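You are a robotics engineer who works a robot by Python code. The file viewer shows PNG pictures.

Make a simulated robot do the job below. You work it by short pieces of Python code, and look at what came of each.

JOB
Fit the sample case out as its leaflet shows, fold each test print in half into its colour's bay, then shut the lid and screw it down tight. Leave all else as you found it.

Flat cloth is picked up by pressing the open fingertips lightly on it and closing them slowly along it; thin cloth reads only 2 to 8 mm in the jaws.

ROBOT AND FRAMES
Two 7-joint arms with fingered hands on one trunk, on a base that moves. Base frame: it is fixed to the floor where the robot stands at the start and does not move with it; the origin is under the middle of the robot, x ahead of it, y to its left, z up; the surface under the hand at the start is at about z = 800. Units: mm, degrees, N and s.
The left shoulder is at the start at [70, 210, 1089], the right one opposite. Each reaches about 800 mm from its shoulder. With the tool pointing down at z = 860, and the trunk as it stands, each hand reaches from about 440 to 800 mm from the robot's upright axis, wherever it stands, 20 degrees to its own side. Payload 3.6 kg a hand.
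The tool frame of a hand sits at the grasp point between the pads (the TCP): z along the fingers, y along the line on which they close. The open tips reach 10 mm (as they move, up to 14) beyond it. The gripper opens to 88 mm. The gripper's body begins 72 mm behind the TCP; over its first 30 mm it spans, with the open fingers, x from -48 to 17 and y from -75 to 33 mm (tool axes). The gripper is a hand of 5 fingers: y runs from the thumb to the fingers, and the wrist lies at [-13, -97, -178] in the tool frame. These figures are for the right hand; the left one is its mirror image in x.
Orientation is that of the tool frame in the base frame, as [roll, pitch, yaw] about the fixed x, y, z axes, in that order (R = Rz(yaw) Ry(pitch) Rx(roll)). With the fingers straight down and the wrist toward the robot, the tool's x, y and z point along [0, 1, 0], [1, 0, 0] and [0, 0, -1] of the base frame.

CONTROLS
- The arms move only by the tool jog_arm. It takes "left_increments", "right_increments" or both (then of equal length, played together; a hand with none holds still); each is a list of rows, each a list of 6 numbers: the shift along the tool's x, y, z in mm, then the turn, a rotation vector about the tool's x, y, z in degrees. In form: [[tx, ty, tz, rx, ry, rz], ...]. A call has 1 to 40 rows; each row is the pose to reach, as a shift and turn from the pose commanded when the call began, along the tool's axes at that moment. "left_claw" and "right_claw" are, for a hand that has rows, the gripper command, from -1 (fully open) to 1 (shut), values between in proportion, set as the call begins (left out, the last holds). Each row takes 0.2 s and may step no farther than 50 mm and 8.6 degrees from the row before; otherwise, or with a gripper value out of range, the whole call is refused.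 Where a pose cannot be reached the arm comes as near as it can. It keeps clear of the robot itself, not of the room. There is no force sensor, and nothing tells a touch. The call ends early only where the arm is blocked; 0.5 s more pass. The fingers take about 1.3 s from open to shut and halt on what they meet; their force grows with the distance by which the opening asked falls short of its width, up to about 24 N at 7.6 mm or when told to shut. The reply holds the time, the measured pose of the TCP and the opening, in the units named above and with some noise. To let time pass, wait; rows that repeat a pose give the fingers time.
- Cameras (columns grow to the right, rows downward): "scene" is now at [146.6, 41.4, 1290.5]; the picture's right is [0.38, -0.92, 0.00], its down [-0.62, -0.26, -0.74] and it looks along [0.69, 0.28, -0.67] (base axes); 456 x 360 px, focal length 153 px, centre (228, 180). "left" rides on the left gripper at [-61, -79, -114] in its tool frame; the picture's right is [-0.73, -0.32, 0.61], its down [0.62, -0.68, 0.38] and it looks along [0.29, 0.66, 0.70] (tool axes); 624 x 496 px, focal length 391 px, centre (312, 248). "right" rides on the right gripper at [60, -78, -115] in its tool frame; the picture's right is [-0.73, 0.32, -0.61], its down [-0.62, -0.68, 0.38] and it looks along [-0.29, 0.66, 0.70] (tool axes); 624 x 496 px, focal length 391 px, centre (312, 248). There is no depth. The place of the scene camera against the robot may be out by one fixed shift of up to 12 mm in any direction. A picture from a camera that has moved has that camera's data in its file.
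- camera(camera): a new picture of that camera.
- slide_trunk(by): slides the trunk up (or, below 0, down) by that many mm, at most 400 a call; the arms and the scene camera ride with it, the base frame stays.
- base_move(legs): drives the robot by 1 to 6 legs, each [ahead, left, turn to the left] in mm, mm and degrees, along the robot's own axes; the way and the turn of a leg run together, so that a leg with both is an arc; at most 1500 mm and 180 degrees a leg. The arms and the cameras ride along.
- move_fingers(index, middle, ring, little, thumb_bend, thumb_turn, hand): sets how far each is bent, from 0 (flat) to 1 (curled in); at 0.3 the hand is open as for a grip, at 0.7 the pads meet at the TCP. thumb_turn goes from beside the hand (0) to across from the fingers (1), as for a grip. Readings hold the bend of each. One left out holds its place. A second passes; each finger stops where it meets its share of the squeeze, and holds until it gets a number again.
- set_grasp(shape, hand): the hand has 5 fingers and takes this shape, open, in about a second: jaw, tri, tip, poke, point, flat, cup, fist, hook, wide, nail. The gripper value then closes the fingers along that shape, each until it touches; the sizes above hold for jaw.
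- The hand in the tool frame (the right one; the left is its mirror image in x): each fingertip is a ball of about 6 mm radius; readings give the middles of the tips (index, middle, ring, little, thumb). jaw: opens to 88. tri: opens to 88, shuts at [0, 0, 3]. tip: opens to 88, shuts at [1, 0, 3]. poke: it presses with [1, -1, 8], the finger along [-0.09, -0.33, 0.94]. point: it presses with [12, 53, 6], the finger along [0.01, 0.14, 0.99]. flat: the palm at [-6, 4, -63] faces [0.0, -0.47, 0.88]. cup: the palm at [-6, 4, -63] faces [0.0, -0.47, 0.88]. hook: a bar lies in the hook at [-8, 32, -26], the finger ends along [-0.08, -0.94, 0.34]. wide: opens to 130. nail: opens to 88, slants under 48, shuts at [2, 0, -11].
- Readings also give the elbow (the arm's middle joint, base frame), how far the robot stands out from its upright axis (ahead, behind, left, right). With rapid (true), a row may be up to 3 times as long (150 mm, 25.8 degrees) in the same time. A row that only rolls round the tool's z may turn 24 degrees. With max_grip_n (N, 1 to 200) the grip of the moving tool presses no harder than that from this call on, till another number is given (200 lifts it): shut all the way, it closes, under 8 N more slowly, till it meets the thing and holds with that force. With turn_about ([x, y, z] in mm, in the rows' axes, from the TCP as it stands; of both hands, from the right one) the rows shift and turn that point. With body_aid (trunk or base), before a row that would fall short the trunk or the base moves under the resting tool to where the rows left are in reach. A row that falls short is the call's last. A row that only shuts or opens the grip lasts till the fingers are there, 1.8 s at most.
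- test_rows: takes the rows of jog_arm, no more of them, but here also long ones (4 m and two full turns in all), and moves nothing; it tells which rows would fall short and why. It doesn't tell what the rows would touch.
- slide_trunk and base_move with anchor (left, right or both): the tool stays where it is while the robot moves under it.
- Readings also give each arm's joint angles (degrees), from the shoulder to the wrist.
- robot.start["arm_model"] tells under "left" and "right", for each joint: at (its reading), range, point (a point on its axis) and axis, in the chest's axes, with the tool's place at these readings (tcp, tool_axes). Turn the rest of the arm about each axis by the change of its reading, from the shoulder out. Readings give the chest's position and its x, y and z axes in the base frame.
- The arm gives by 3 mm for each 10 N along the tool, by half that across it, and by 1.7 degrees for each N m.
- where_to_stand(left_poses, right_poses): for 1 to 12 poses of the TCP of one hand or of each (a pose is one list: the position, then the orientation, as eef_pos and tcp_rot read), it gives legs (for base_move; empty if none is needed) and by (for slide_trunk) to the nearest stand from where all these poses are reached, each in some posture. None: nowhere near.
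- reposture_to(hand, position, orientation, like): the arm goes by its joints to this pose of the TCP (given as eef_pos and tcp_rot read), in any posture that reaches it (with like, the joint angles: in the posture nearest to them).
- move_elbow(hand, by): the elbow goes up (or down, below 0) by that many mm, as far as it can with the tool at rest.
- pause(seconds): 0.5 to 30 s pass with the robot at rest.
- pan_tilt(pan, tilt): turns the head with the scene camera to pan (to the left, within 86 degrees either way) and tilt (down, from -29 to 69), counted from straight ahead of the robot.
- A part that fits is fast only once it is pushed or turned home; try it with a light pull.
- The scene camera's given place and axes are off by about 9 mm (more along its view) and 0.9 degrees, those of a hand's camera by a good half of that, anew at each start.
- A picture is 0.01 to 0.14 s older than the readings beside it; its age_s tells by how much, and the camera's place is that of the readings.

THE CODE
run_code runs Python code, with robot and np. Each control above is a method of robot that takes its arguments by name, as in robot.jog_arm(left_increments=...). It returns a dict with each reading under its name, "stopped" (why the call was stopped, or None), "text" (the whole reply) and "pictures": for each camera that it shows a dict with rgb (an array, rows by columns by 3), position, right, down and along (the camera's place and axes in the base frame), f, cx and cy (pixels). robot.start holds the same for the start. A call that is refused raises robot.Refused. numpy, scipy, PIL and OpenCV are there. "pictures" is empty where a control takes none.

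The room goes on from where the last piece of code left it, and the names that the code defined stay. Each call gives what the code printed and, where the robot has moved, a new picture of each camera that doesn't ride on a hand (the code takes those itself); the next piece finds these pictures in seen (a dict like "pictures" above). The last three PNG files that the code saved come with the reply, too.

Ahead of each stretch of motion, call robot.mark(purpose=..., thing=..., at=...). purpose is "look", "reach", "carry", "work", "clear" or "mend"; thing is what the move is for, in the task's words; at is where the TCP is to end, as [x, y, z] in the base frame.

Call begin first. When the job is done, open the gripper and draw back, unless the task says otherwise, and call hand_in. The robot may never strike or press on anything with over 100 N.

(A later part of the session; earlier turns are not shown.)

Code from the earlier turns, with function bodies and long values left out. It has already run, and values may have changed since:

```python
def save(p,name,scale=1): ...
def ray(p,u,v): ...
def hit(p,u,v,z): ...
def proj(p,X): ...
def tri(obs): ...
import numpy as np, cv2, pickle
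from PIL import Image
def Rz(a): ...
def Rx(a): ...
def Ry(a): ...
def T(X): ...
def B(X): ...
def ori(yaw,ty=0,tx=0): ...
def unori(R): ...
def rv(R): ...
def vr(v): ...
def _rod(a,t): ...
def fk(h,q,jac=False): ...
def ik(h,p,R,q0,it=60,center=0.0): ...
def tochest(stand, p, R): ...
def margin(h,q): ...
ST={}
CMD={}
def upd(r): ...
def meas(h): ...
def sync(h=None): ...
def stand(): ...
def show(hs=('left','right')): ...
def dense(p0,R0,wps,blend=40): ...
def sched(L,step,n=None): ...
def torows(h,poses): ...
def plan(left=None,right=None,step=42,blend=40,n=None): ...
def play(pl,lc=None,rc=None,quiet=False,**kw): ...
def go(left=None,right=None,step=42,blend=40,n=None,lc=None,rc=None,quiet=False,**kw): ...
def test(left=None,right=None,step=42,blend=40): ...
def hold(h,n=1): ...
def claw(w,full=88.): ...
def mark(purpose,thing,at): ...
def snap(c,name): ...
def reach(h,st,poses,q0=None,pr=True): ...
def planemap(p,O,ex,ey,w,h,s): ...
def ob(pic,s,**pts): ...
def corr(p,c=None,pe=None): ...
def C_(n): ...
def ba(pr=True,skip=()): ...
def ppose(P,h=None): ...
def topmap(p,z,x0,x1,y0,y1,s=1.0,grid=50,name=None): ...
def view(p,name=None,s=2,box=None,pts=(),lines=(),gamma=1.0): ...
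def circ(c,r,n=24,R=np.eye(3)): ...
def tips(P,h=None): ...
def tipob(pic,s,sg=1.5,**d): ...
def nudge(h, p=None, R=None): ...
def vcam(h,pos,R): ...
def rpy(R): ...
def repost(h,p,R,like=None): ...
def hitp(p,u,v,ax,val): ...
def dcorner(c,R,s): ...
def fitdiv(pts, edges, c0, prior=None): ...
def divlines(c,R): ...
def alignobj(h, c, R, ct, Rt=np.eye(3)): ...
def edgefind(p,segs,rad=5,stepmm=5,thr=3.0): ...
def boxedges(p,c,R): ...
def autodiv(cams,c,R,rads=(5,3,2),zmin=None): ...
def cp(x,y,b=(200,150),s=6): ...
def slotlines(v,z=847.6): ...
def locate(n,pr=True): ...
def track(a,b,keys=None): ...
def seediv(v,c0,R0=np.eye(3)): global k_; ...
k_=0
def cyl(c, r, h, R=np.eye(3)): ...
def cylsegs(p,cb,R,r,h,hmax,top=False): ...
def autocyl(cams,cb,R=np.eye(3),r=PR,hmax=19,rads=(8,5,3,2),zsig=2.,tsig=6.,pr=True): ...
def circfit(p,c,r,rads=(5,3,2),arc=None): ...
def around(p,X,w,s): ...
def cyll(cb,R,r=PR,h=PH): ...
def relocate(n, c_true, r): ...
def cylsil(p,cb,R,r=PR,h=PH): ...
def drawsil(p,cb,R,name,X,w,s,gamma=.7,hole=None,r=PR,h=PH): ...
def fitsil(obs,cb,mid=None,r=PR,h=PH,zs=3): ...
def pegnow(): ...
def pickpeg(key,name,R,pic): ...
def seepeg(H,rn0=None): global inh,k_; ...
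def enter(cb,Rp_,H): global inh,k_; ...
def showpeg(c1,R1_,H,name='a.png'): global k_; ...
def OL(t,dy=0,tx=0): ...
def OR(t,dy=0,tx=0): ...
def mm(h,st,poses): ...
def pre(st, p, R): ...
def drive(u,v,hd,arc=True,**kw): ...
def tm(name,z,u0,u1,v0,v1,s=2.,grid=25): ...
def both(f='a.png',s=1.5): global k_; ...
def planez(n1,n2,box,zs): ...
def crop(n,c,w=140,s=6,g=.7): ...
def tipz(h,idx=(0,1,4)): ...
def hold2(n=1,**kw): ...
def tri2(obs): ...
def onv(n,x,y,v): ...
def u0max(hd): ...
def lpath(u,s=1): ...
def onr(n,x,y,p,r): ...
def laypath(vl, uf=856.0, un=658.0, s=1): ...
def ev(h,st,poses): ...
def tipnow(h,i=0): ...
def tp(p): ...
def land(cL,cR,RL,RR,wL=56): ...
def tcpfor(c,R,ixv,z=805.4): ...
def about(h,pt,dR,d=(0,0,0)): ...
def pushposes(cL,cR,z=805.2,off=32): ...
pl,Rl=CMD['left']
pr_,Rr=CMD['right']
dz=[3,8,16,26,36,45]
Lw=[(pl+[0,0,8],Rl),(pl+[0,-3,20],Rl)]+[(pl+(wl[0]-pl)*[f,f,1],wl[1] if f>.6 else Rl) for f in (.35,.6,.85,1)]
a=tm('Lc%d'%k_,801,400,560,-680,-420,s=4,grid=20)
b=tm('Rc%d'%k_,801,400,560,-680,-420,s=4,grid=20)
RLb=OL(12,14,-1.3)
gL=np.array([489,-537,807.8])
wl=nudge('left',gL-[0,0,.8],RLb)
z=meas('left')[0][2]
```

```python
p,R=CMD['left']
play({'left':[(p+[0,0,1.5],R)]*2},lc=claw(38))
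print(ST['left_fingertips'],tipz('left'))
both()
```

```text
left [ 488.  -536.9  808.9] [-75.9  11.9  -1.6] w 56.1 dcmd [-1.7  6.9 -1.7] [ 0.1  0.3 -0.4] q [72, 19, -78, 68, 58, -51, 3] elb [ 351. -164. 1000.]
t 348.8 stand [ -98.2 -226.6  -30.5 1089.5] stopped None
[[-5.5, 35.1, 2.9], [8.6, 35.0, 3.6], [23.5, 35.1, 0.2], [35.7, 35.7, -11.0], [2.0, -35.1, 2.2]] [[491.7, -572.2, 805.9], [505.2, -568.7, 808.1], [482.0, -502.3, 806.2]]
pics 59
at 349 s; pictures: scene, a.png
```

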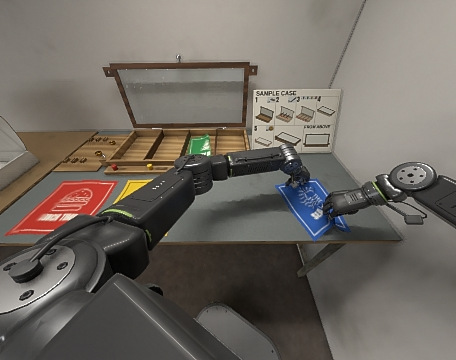

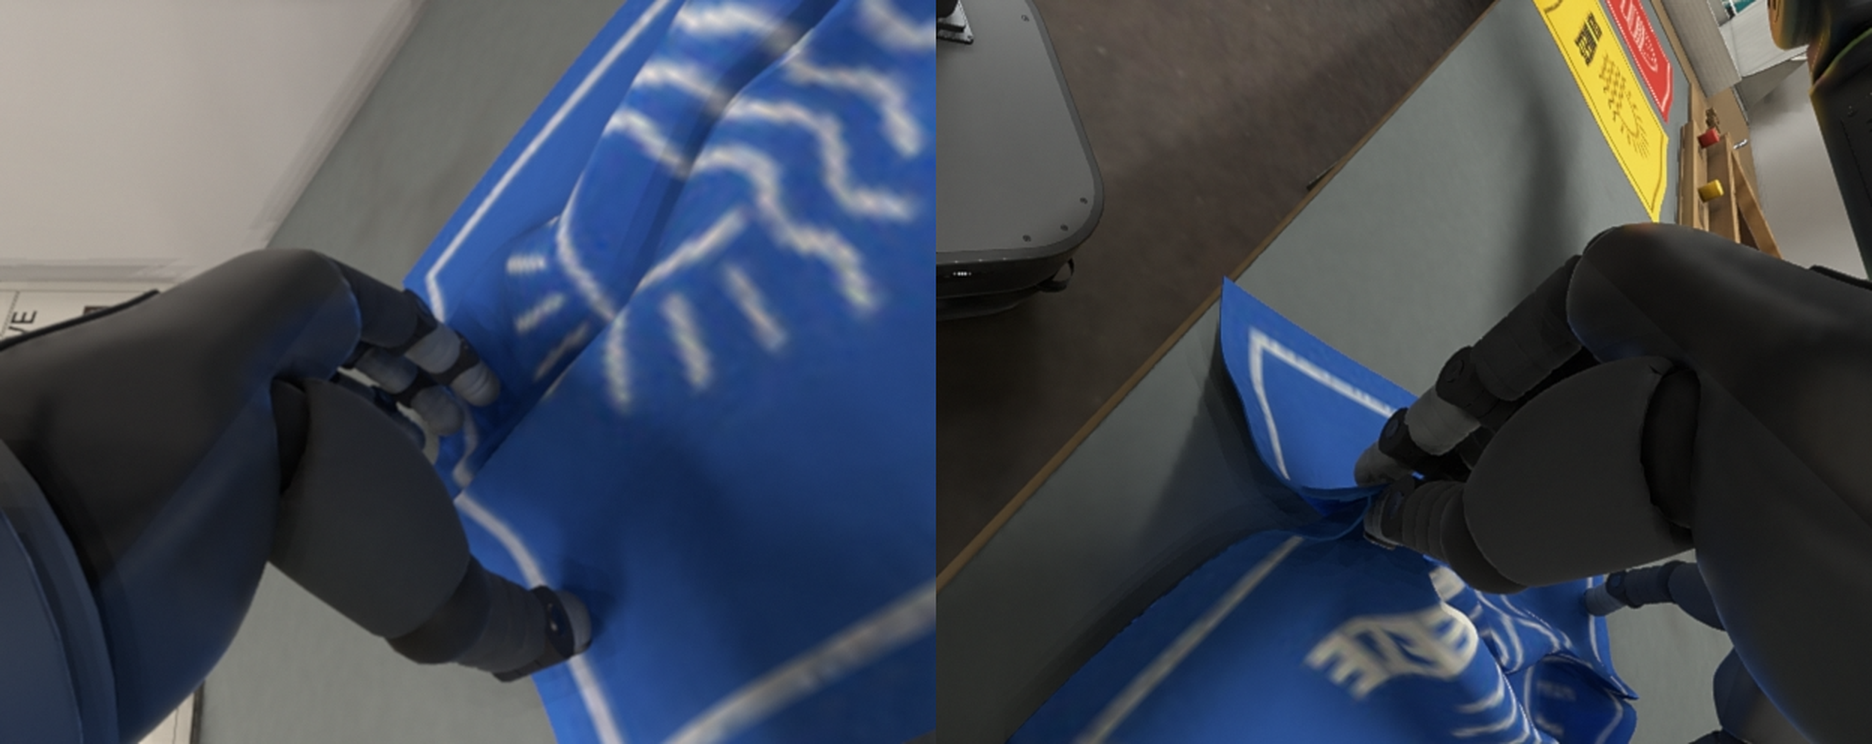

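```python
c=C_('Lc%d'%k_)
print('left line',hit(c,680/1.5,737/1.5,801.5),hit(c,930/1.5,592/1.5,801.5),'right corner',hit(c,407/1.5,285/1.5,801.5),hit(c,431/1.5,279/1.5,801.5))
Image.fromarray(tm('Sc%d'%k_,801,230,560,-700,-400,s=2.5)).save('a.png')
```

```text
left line [ 464.33 -476.44  801.5 ] [ 415.35 -488.29  801.5 ] right corner [ 525.87 -641.66  801.5 ] [ 511.32 -632.8   801.5 ]
at 349 s; pictures: a.png
```

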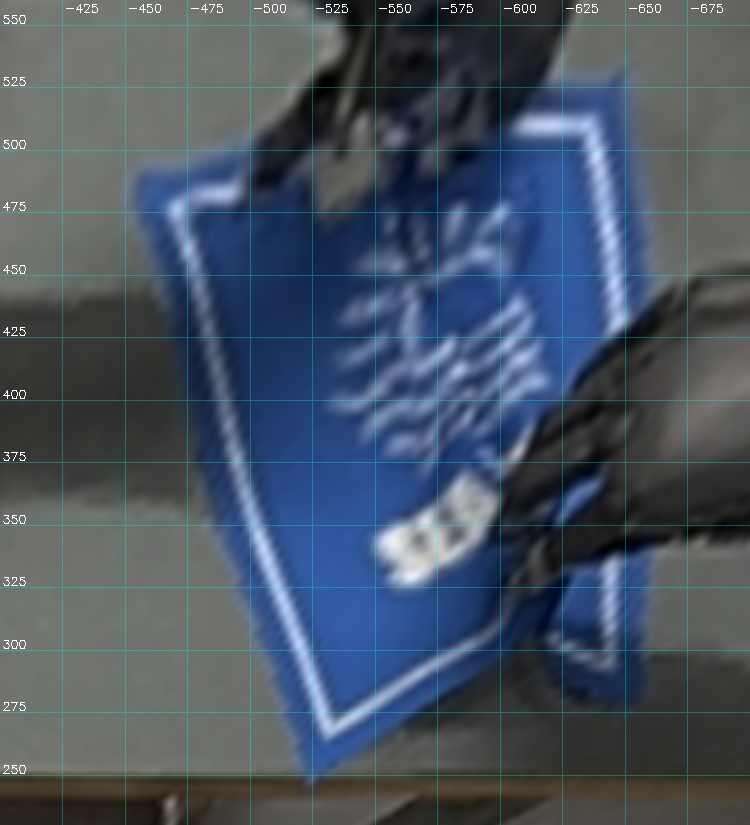

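```python
wl=about('left',np.array([-5.5,35,3.]),OL(12,14,1.2)@OL(12,14,-1.3).T,(0,0,1.0))
play({'left':[wl]*3},lc=claw(26))
print(ST['left_fingertips'],tipz('left'))
both()
print(ST['left_fingertips'])
Image.fromarray(tm('Sc%d'%k_,801,230,560,-700,-400,s=2.5)).save('b.png')
```

```text
left [ 487.5 -537.5  811.3] [-75.9  12.    0.8] w 57.4 dcmd [-2.   6.5 -1.8] [ 0.   0.2 -0.4] q [73, 17, -78, 66, 59, -53, 3] elb [ 352. -173. 1008.]
t 349.7 stand [ -95.7 -227.7  -30.5 1090.3] stopped None
[[-5.3, 34.7, 2.1], [8.6, 35.0, 3.6], [23.5, 35.1, 0.2], [35.7, 35.7, -11.0], [-0.3, -34.7, 3.3]] [[491.4, -572.2, 807.7], [505.0, -569.1, 809.1], [479.3, -503.7, 808.5]]
pics 60
[[-5.3, 34.7, 2.1], [8.6, 35.0, 3.6], [23.5, 35.1, 0.2], [35.7, 35.7, -11.0], [-0.3, -34.7, 3.3]]
at 350 s; pictures: scene, a.png, b.png
```

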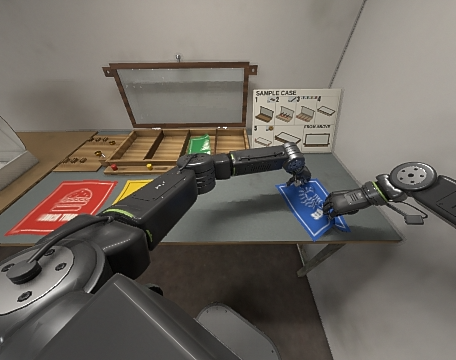

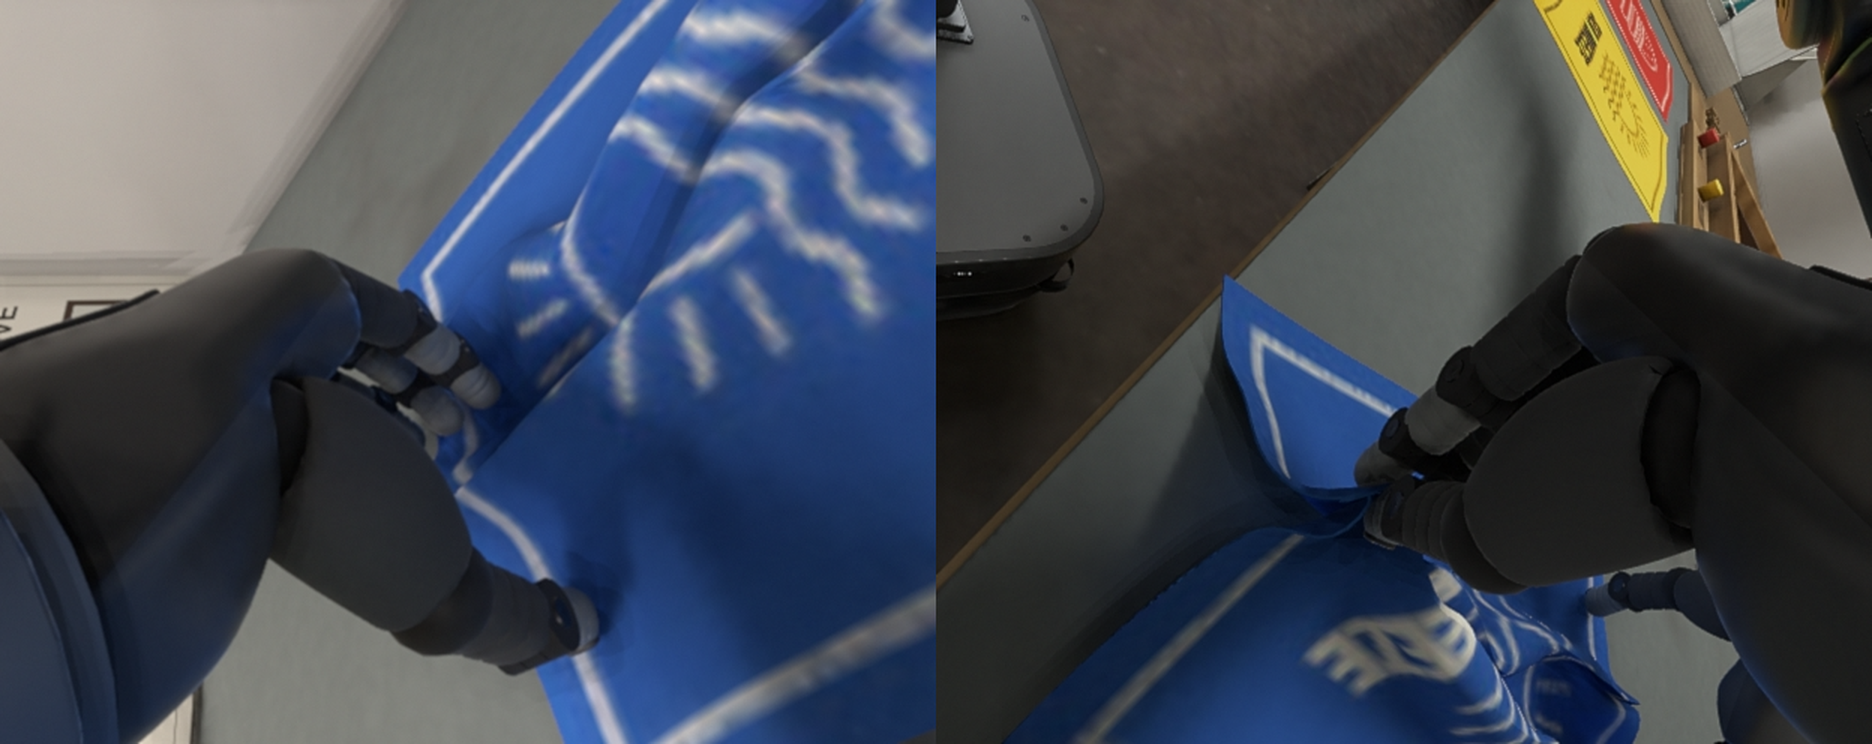

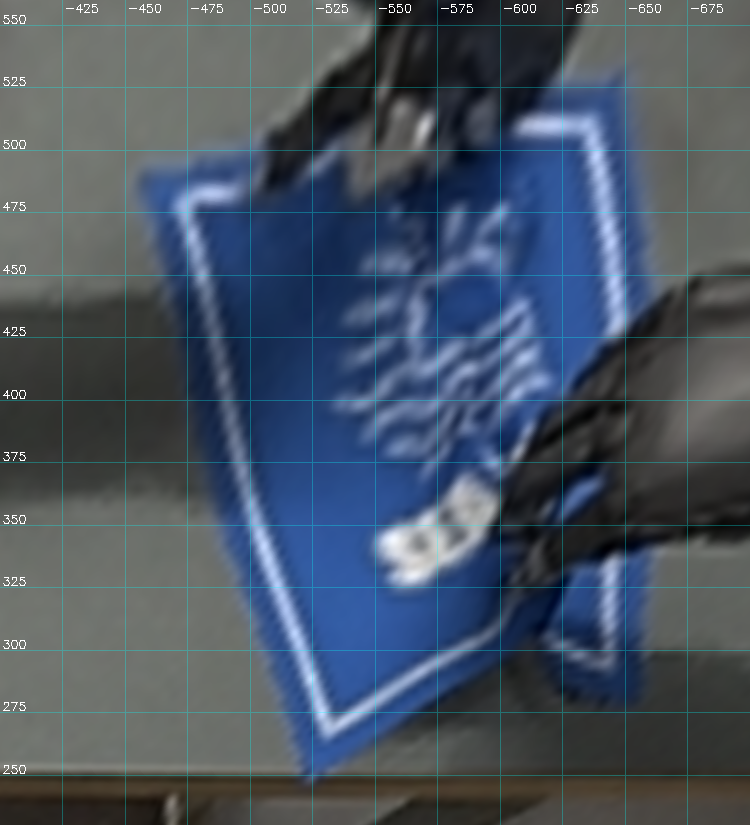

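```python
r=play({'left':[CMD['left']]*4})
print(r['text'][:900] if r else ST['text'][:900])
print(ST['left_fingertips'],tipz('left'))
both()
```

```text
left [ 488.  -537.7  811.1] [-75.7  11.9   1. ] w 57.9 dcmd [-1.5  6.3 -2. ] [ 0.2  0.4 -0.2] q [73, 17, -78, 66, 59, -53, 3] elb [ 352. -173. 1008.]
t 353.0 stand [ -96.  -227.4  -30.5 1090.3] stopped None
time: 353.0
left_eef_pos: [705.2, -172.9, 811.1]
left_tcp_rot: [-179.0, -11.9, 48.3]
left_width: 57.9
left_shape: jaw
left_bend: [0.44, 0.44, 0.44, 0.45, 0.43, 0.99]
left_fingertips: [[-4.5, 35.3, 3.0], [8.6, 35.0, 3.6], [23.5, 35.1, 0.2], [35.7, 35.7, -11.0], [-0.3, -34.7, 3.3]]
left_joint angles: [72.6, 17.4, -78.3, 66.2, 58.7, -53.2, 2.8]
left_elbow: [388.4, 53.8, 1007.6]
right_eef_pos: [574.4, -308.2, 856.2]
right_tcp_rot: [179.3, 9.9, -144.3]
right_width: 0.0
right_shape: jaw
right_bend: [0.7, 0.7, 0.72, 0.72, 0.71, 1.0]
right_fingertips: [[6.1, 0.9, 3.2], [-10.8, 2.5, 4.8], [-22.7, -2.1, -0.2], [-34.9, 0.2, -9.5], [-1.6, -5.9, 2.3]]
right_joint angles: [81.9, 36.6, -87.5, 80.3, 120.8, -72.3, -88.9]
right_elbow: [395.8, -591.2, 1052.0]
left joints allow a turn about the tool's z of: [40.0, -70.0]
trunk travel left (down, up): [-625.0, 315.0]
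robot x, y, heading: [46.7, -242.3, 3.5]

[[-4.5, 35.3, 3.0], [8.6, 35.0, 3.6], [23.5, 35.1, 0.2], [35.7, 35.7, -11.0], [-0.3, -34.7, 3.3]] [[493.1, -572.7, 806.6], [505.6, -569.2, 808.8], [479.6, -503.9, 808.4]]
pics 61
at 353 s; pictures: scene, a.png
```

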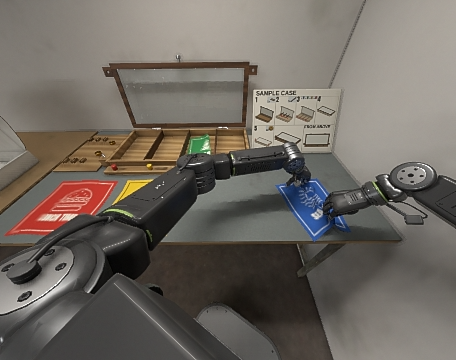

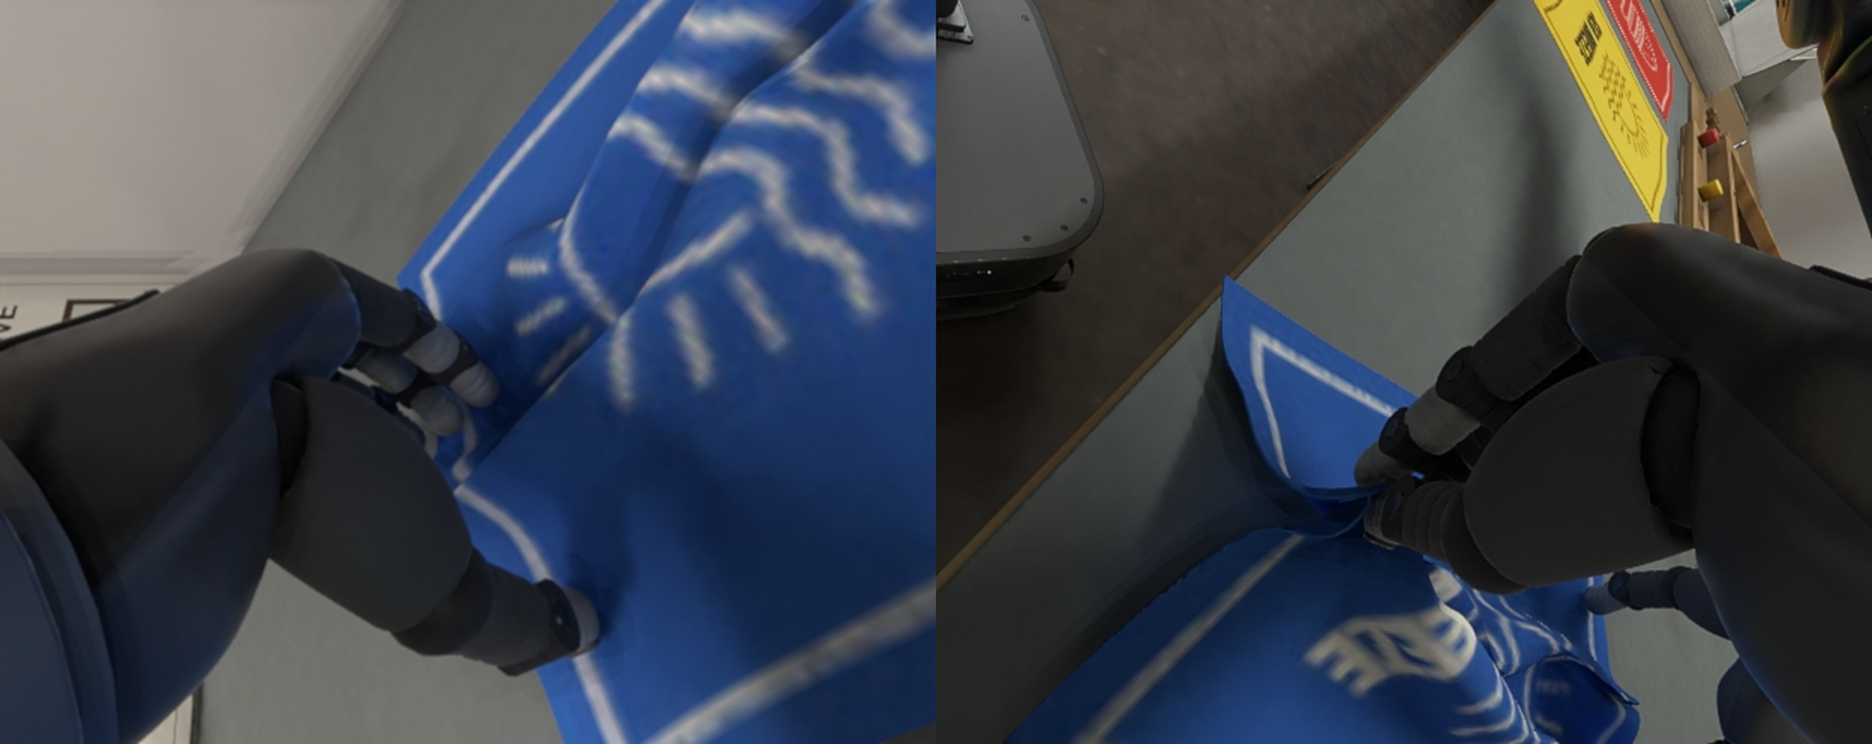

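```python
print(claw(26),claw(38),claw(58))
r=play({'left':[CMD['left']]*3},lc=1)
print(ST['left_fingertips'],tipz('left'))
both()
Image.fromarray(tm('Sc%d'%k_,801,230,560,-700,-400,s=2.5)).save('b.png')
```

```text
0.40909090909090906 0.13636363636363635 -0.3181818181818181
left [ 488.  -537.6  811.2] [-75.7  12.    1.1] w 5.8 dcmd [-1.5  6.4 -1.9] [ 0.3  0.3 -0.2] q [73, 17, -78, 66, 59, -53, 3] elb [ 353. -172. 1006.]
t 358.4 stand [ -96.  -227.4  -30.5 1090.3] stopped None
[[-4.9, 32.0, 3.5], [10.2, 3.0, 3.8], [22.9, -1.5, 0.0], [36.1, 0.2, -9.4], [-1.1, -5.6, 2.7]] [[492.1, -569.5, 806.2], [499.2, -537.8, 809.5], [486.1, -532.3, 808.4]]
pics 62
at 359 s; pictures: scene, a.png, b.png
```

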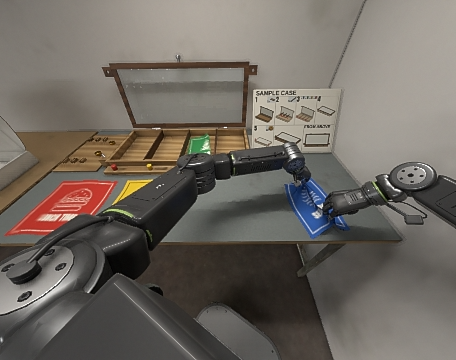

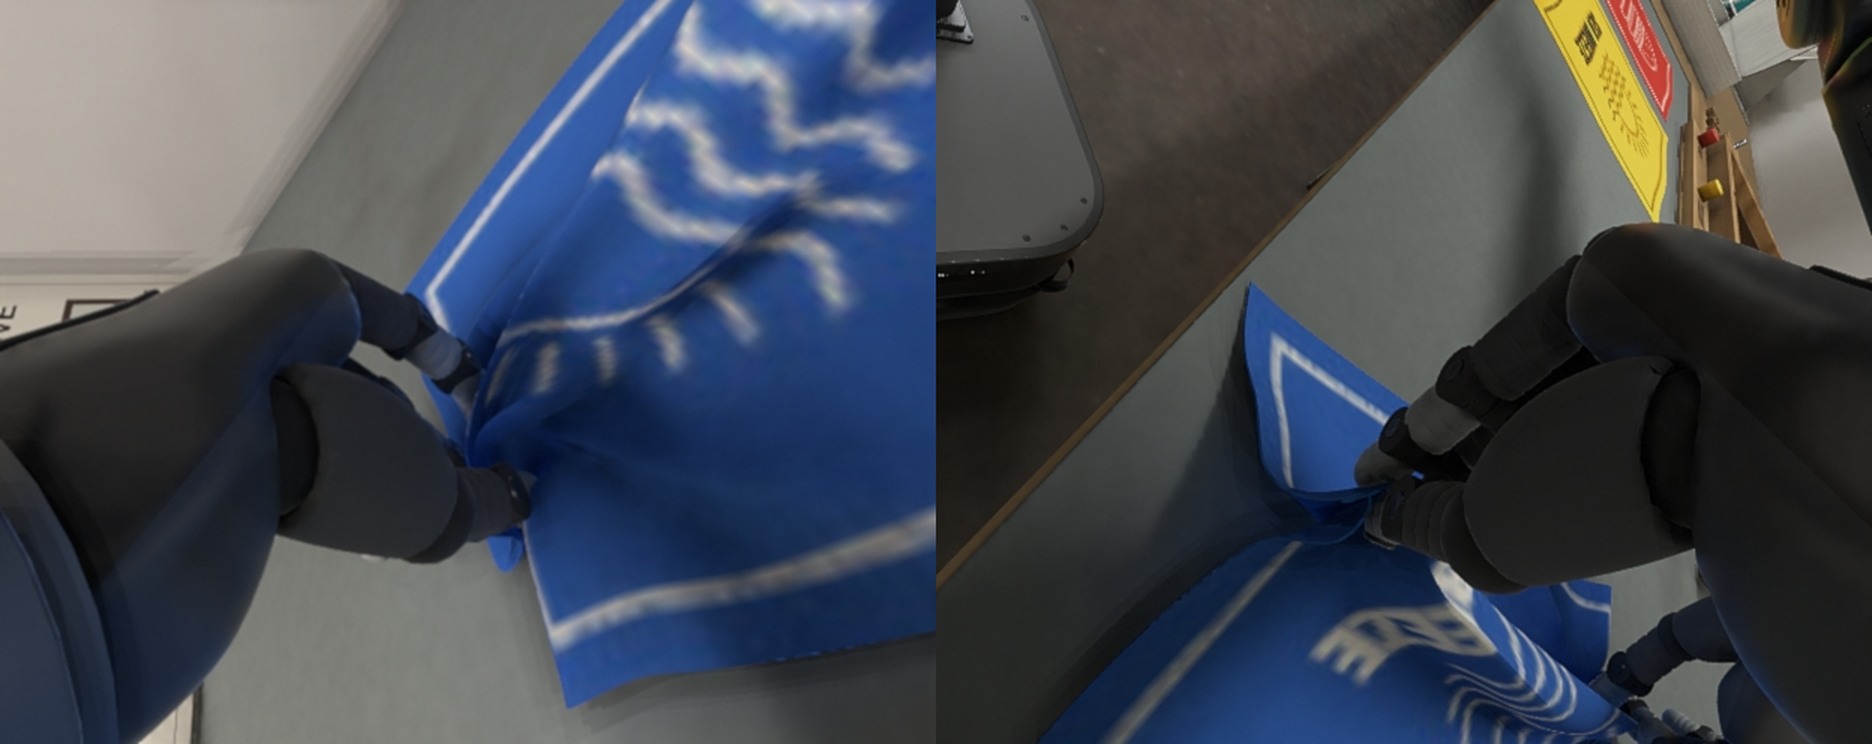

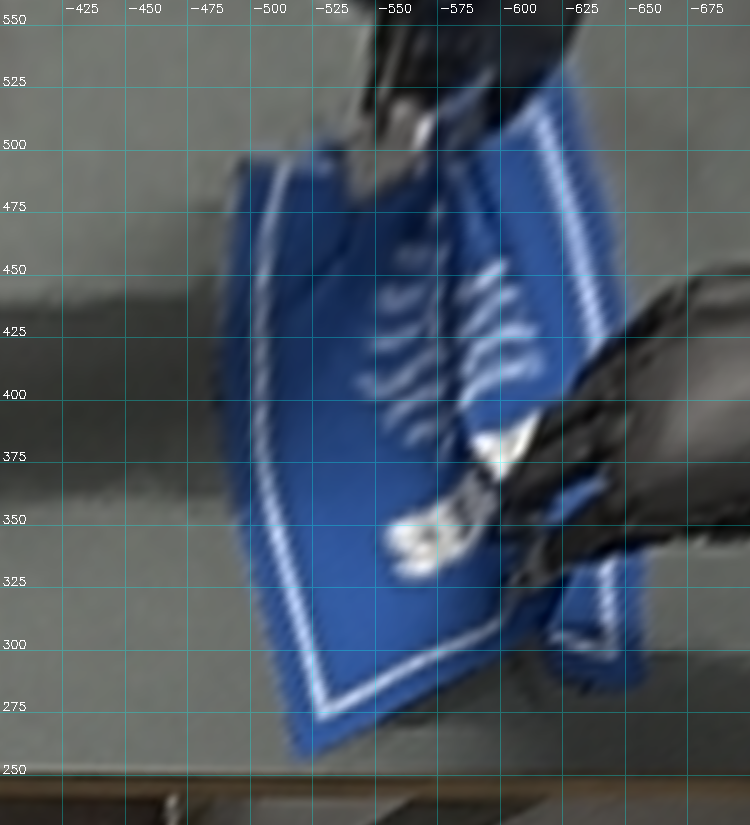

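```python
mark('mend','blue print',[488,-537,811])
thc=np.array([-1,-6,2.7])
wl=about('left',thc,OL(12,14,-4)@OL(12,14,1.1).T,(0,0,-1.2))
play({'left':[wl]*2},quiet=True)
play({'left':[wl]*3},lc=-1)
print(ST['left_fingertips'],tipz('left'))
both()
Image.fromarray(tm('Sc%d'%k_,801,230,560,-700,-400,s=2.5)).save('b.png')
```

```text
left [ 487.3 -537.2  810.9] [-75.5  12.   -3.6] w 79.6 dcmd [-2.   6.5 -1.6] [0.7 0.3 0.1] q [71, 20, -78, 70, 56, -49, 4] elb [ 351. -156.  998.]
t 361.6 stand [ -95.9 -227.2  -30.5 1090.3] stopped None
[[-4.6, 49.2, 1.6], [8.6, 50.3, 3.1], [22.9, 49.9, 0.2], [36.0, 47.6, -16.9], [0.0, -51.5, 1.0]] [[495.0, -586.1, 811.4], [508.0, -583.9, 812.8], [475.3, -487.3, 806.8]]
pics 63
at 362 s; pictures: scene, a.png, b.png
```

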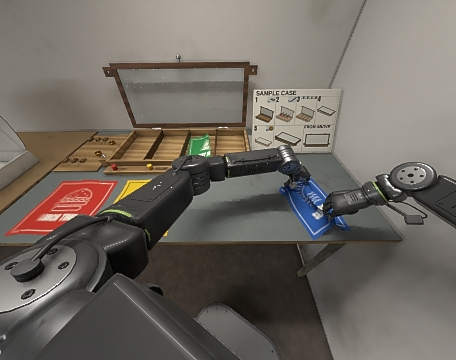

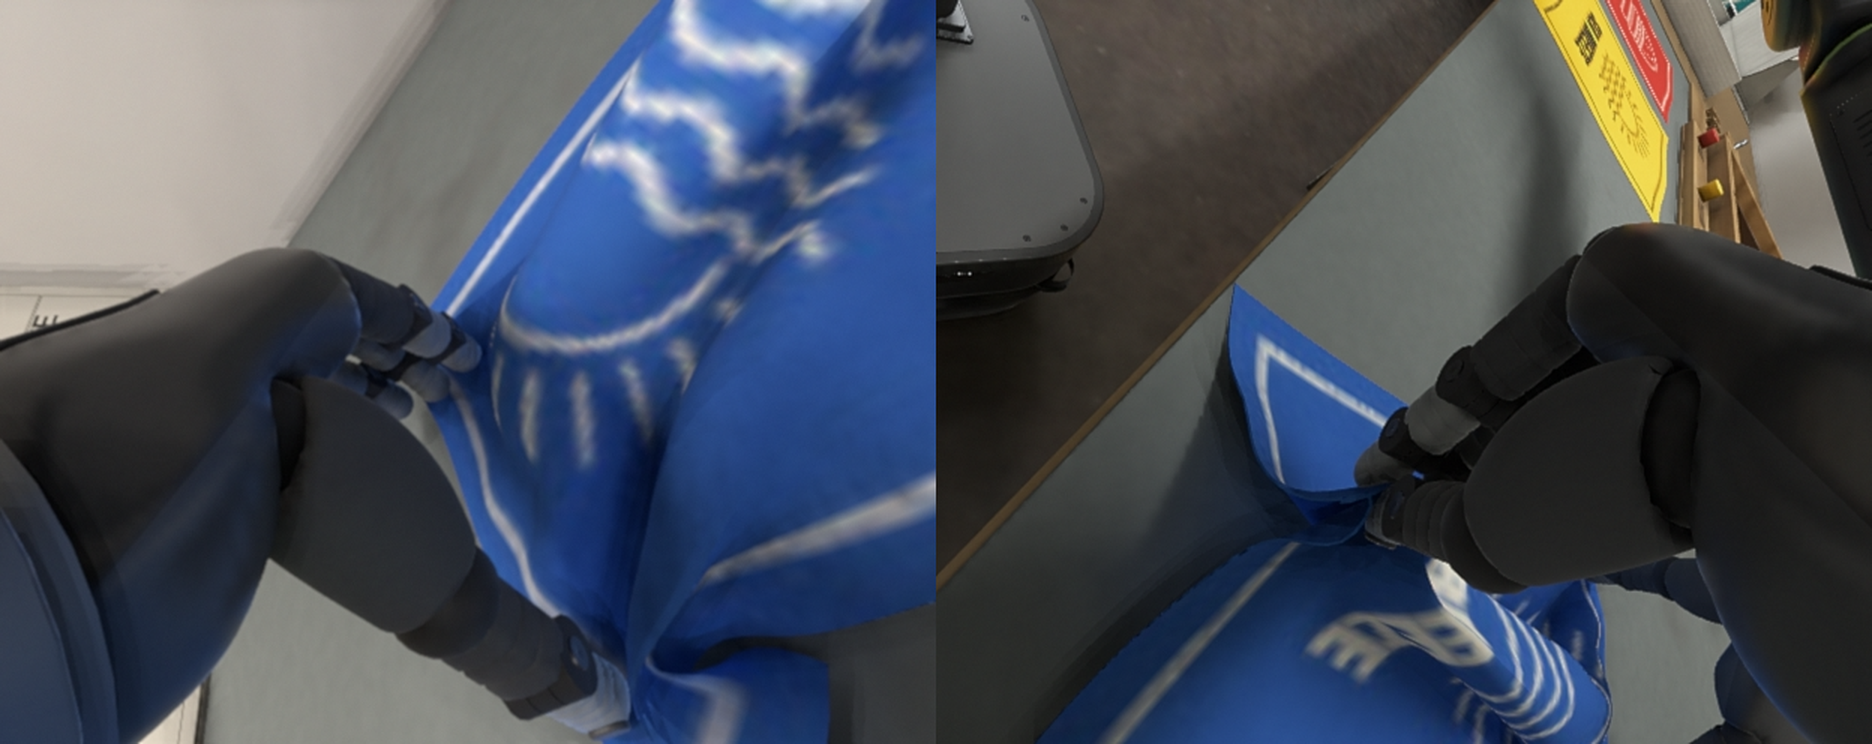

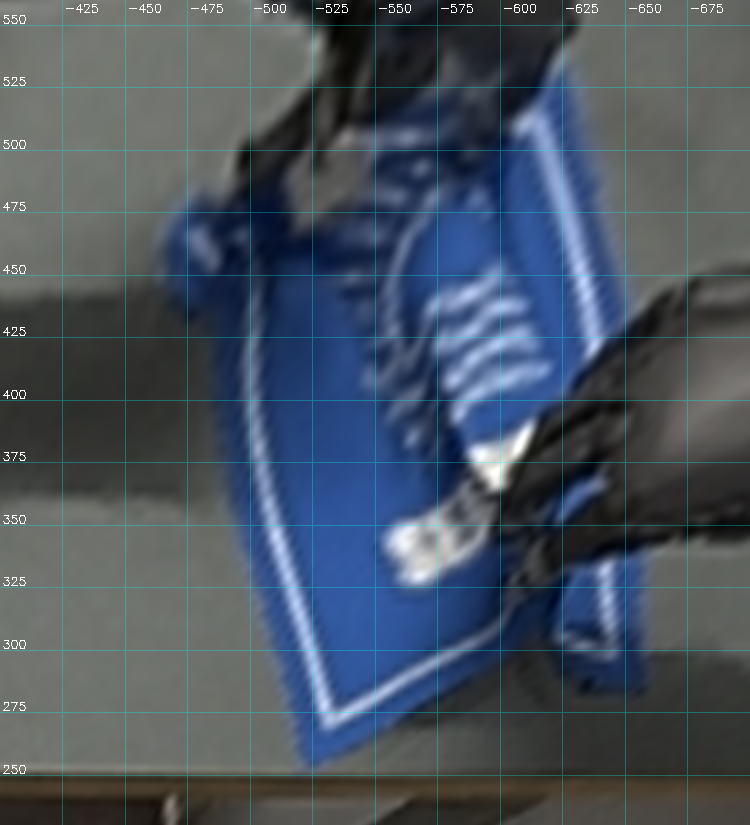

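```python
import inspect
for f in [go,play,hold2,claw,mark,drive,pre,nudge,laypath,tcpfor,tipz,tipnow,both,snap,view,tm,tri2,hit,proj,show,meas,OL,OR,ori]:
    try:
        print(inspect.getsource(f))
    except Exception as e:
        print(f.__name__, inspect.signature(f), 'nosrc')
show()
both()
```

```text
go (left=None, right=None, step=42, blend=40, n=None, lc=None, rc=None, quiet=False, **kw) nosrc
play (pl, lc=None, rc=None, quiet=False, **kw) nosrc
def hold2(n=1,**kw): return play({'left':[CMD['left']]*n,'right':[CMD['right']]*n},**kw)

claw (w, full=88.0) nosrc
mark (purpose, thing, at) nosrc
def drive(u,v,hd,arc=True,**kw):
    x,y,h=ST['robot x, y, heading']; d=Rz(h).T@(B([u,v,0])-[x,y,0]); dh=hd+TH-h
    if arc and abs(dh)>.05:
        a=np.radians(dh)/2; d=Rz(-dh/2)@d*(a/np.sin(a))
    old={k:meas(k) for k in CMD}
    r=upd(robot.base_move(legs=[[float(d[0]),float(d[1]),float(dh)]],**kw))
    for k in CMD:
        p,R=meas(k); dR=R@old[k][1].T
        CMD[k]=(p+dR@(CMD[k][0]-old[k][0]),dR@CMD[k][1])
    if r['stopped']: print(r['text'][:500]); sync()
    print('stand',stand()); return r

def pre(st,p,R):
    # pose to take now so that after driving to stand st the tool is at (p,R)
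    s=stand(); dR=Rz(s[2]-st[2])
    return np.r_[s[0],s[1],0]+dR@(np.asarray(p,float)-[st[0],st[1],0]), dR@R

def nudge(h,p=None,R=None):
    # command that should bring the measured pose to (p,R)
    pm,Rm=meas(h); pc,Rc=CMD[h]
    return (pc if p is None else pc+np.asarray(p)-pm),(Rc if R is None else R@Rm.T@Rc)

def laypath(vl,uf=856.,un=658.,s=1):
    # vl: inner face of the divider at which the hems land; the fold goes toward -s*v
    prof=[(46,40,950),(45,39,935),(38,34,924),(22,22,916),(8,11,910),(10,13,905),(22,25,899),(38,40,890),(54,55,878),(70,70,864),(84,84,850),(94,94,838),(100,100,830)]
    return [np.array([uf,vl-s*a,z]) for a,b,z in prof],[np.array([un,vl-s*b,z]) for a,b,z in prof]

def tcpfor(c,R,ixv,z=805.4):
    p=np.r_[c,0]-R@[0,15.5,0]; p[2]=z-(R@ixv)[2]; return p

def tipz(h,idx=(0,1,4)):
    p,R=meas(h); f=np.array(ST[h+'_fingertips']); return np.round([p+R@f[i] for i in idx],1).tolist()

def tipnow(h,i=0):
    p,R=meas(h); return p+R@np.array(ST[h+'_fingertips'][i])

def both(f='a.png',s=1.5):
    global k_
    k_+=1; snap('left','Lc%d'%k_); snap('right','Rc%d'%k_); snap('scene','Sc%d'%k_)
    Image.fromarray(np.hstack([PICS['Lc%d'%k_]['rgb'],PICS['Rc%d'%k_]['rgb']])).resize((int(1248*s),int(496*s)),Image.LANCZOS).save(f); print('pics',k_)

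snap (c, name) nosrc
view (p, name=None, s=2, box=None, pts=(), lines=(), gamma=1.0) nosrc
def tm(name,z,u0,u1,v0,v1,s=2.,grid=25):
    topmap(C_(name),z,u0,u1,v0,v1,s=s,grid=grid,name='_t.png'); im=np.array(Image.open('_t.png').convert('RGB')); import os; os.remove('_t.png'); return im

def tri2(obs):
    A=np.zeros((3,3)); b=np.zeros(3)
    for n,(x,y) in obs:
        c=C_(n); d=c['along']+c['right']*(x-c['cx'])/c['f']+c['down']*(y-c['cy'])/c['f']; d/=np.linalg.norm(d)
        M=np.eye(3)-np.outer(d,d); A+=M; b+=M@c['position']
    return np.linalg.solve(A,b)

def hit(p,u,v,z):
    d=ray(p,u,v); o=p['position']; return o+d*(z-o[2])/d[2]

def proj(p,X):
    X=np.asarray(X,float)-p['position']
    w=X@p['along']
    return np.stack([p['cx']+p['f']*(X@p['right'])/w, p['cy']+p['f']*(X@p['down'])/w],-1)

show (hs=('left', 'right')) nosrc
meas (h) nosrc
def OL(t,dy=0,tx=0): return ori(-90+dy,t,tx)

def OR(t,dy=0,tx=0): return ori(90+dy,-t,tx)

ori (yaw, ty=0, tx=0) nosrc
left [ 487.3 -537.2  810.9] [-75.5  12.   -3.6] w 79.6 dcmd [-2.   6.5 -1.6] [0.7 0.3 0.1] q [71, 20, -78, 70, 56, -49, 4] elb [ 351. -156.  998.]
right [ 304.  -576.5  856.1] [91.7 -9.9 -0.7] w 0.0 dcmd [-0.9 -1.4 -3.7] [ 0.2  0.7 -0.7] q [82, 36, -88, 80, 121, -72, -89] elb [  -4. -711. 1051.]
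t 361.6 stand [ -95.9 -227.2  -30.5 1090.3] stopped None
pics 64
at 364 s; pictures: a.png
```

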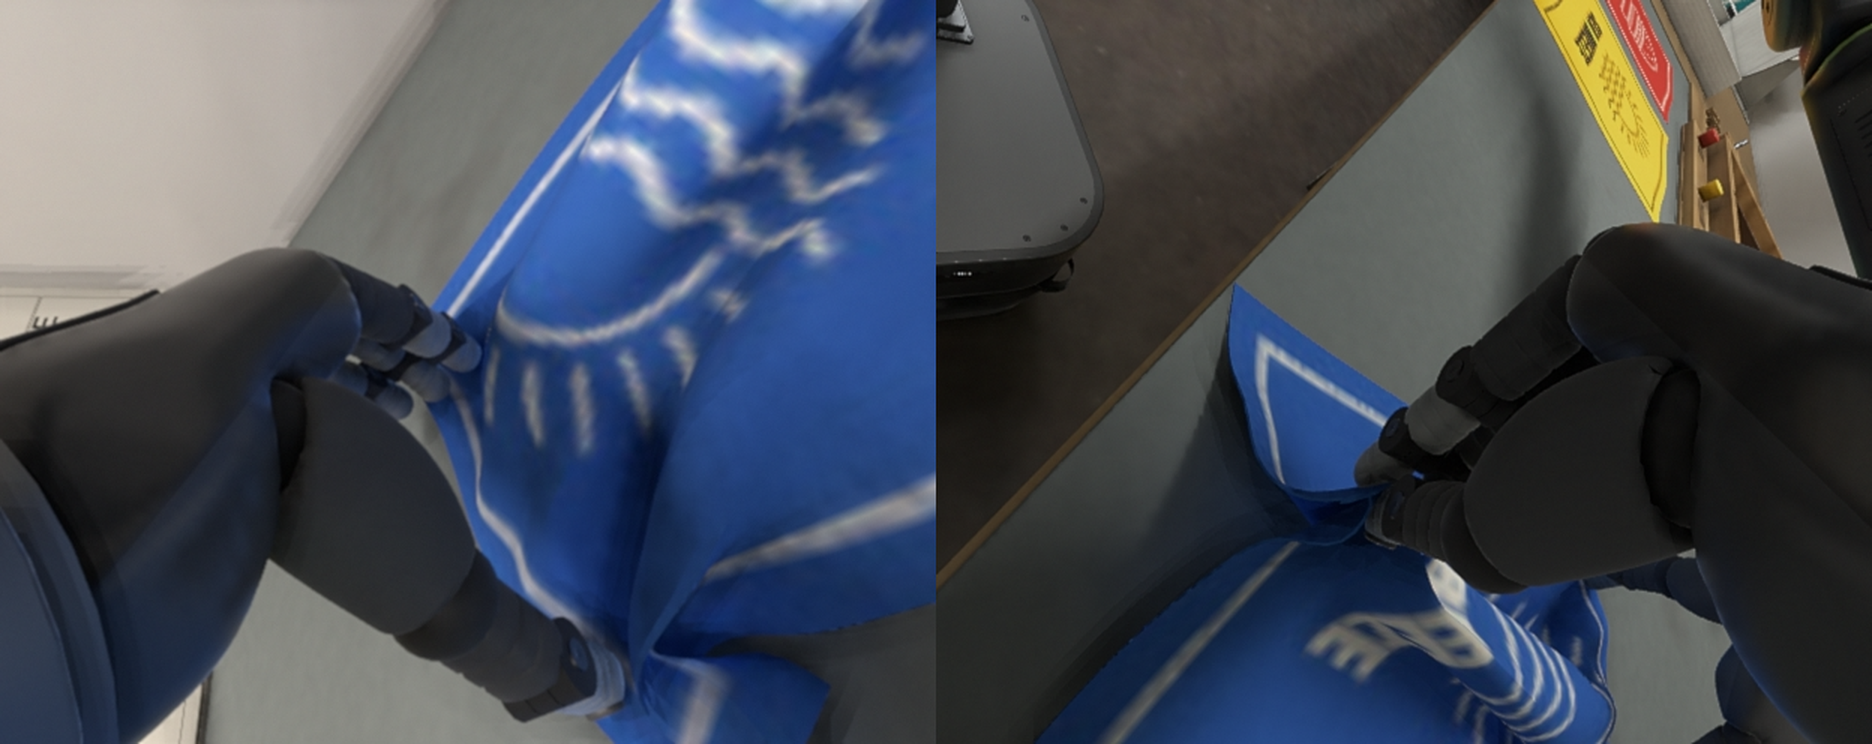

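```python
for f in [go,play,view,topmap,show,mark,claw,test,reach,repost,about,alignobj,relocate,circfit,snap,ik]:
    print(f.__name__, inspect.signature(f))
print([k for k in ST.keys()])
view(C_('Sc64'),'a.png',3)
print(tipz('left',(0,1,2,3,4)))
print(tipz('right',(0,1,2,3,4)))
```

```text
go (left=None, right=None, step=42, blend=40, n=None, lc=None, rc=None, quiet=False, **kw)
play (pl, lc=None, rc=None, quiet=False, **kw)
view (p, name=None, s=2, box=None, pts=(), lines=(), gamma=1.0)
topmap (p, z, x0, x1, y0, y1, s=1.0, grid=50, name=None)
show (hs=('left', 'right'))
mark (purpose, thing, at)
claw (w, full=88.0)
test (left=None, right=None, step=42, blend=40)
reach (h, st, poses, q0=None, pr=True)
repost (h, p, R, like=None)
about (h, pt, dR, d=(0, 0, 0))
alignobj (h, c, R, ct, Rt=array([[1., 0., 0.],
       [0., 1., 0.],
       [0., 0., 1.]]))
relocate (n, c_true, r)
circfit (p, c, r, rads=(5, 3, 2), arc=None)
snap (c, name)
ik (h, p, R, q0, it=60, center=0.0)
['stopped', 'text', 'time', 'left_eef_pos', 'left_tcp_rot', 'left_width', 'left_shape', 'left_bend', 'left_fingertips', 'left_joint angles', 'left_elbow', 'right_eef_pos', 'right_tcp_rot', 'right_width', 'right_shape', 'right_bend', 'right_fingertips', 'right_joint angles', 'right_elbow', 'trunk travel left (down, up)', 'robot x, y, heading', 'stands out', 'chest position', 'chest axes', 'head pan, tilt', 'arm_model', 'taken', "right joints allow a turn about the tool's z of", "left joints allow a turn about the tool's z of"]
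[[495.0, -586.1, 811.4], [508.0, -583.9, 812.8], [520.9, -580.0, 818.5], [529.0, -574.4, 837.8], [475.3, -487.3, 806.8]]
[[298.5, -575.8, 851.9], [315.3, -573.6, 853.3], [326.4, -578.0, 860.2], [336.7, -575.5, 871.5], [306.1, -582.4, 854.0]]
at 364 s; pictures: a.png
```

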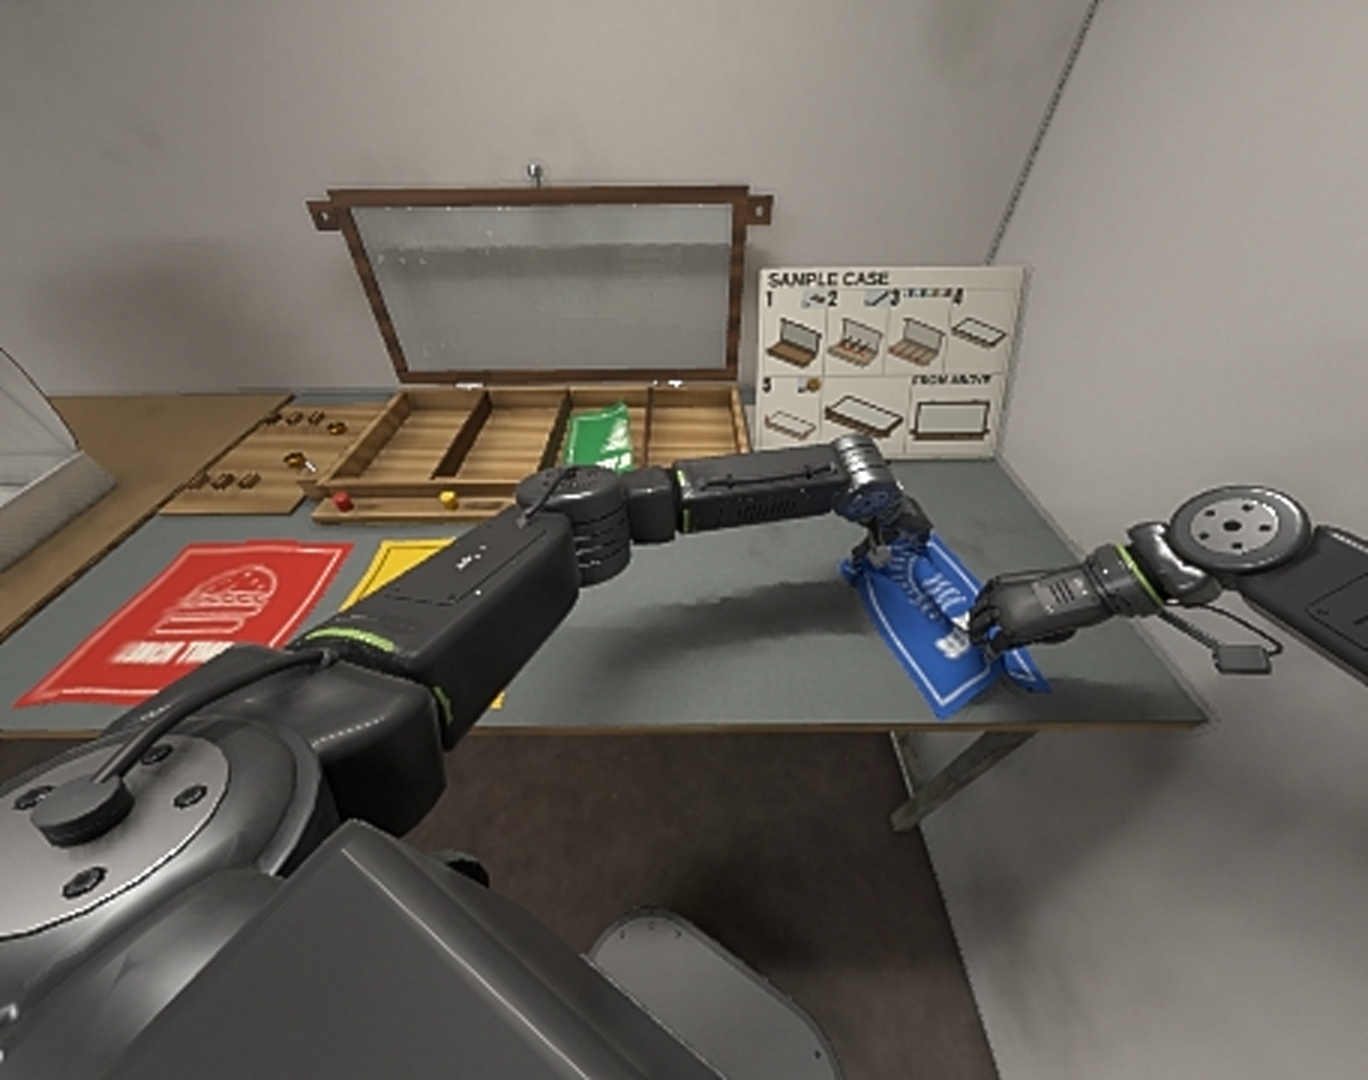

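```python
p,R=meas('left')
tgt=np.array([495,-545,890.])
mark('mend','blue print',tgt)
go(left=[(p+[0,0,35],R),(tgt,OL(12,14,-1))],step=30)
both()
view(C_('Sc%d'%k_),'b.png',7,box=(260,150,370,250))
```

```text
left [ 495.6 -538.1  889.4] [-76.5  11.6  -0.6] w 85.5 dcmd [ 0.6  6.9 -0.6] [ 0.3  0.5 -0.4] q [78, 19, -74, 69, 63, -60, 0] elb [ 358. -167. 1037.]
t 365.6 stand [ -95.3 -227.7  -30.5 1090.3] stopped None
pics 65
at 366 s; pictures: scene, a.png, b.png
```

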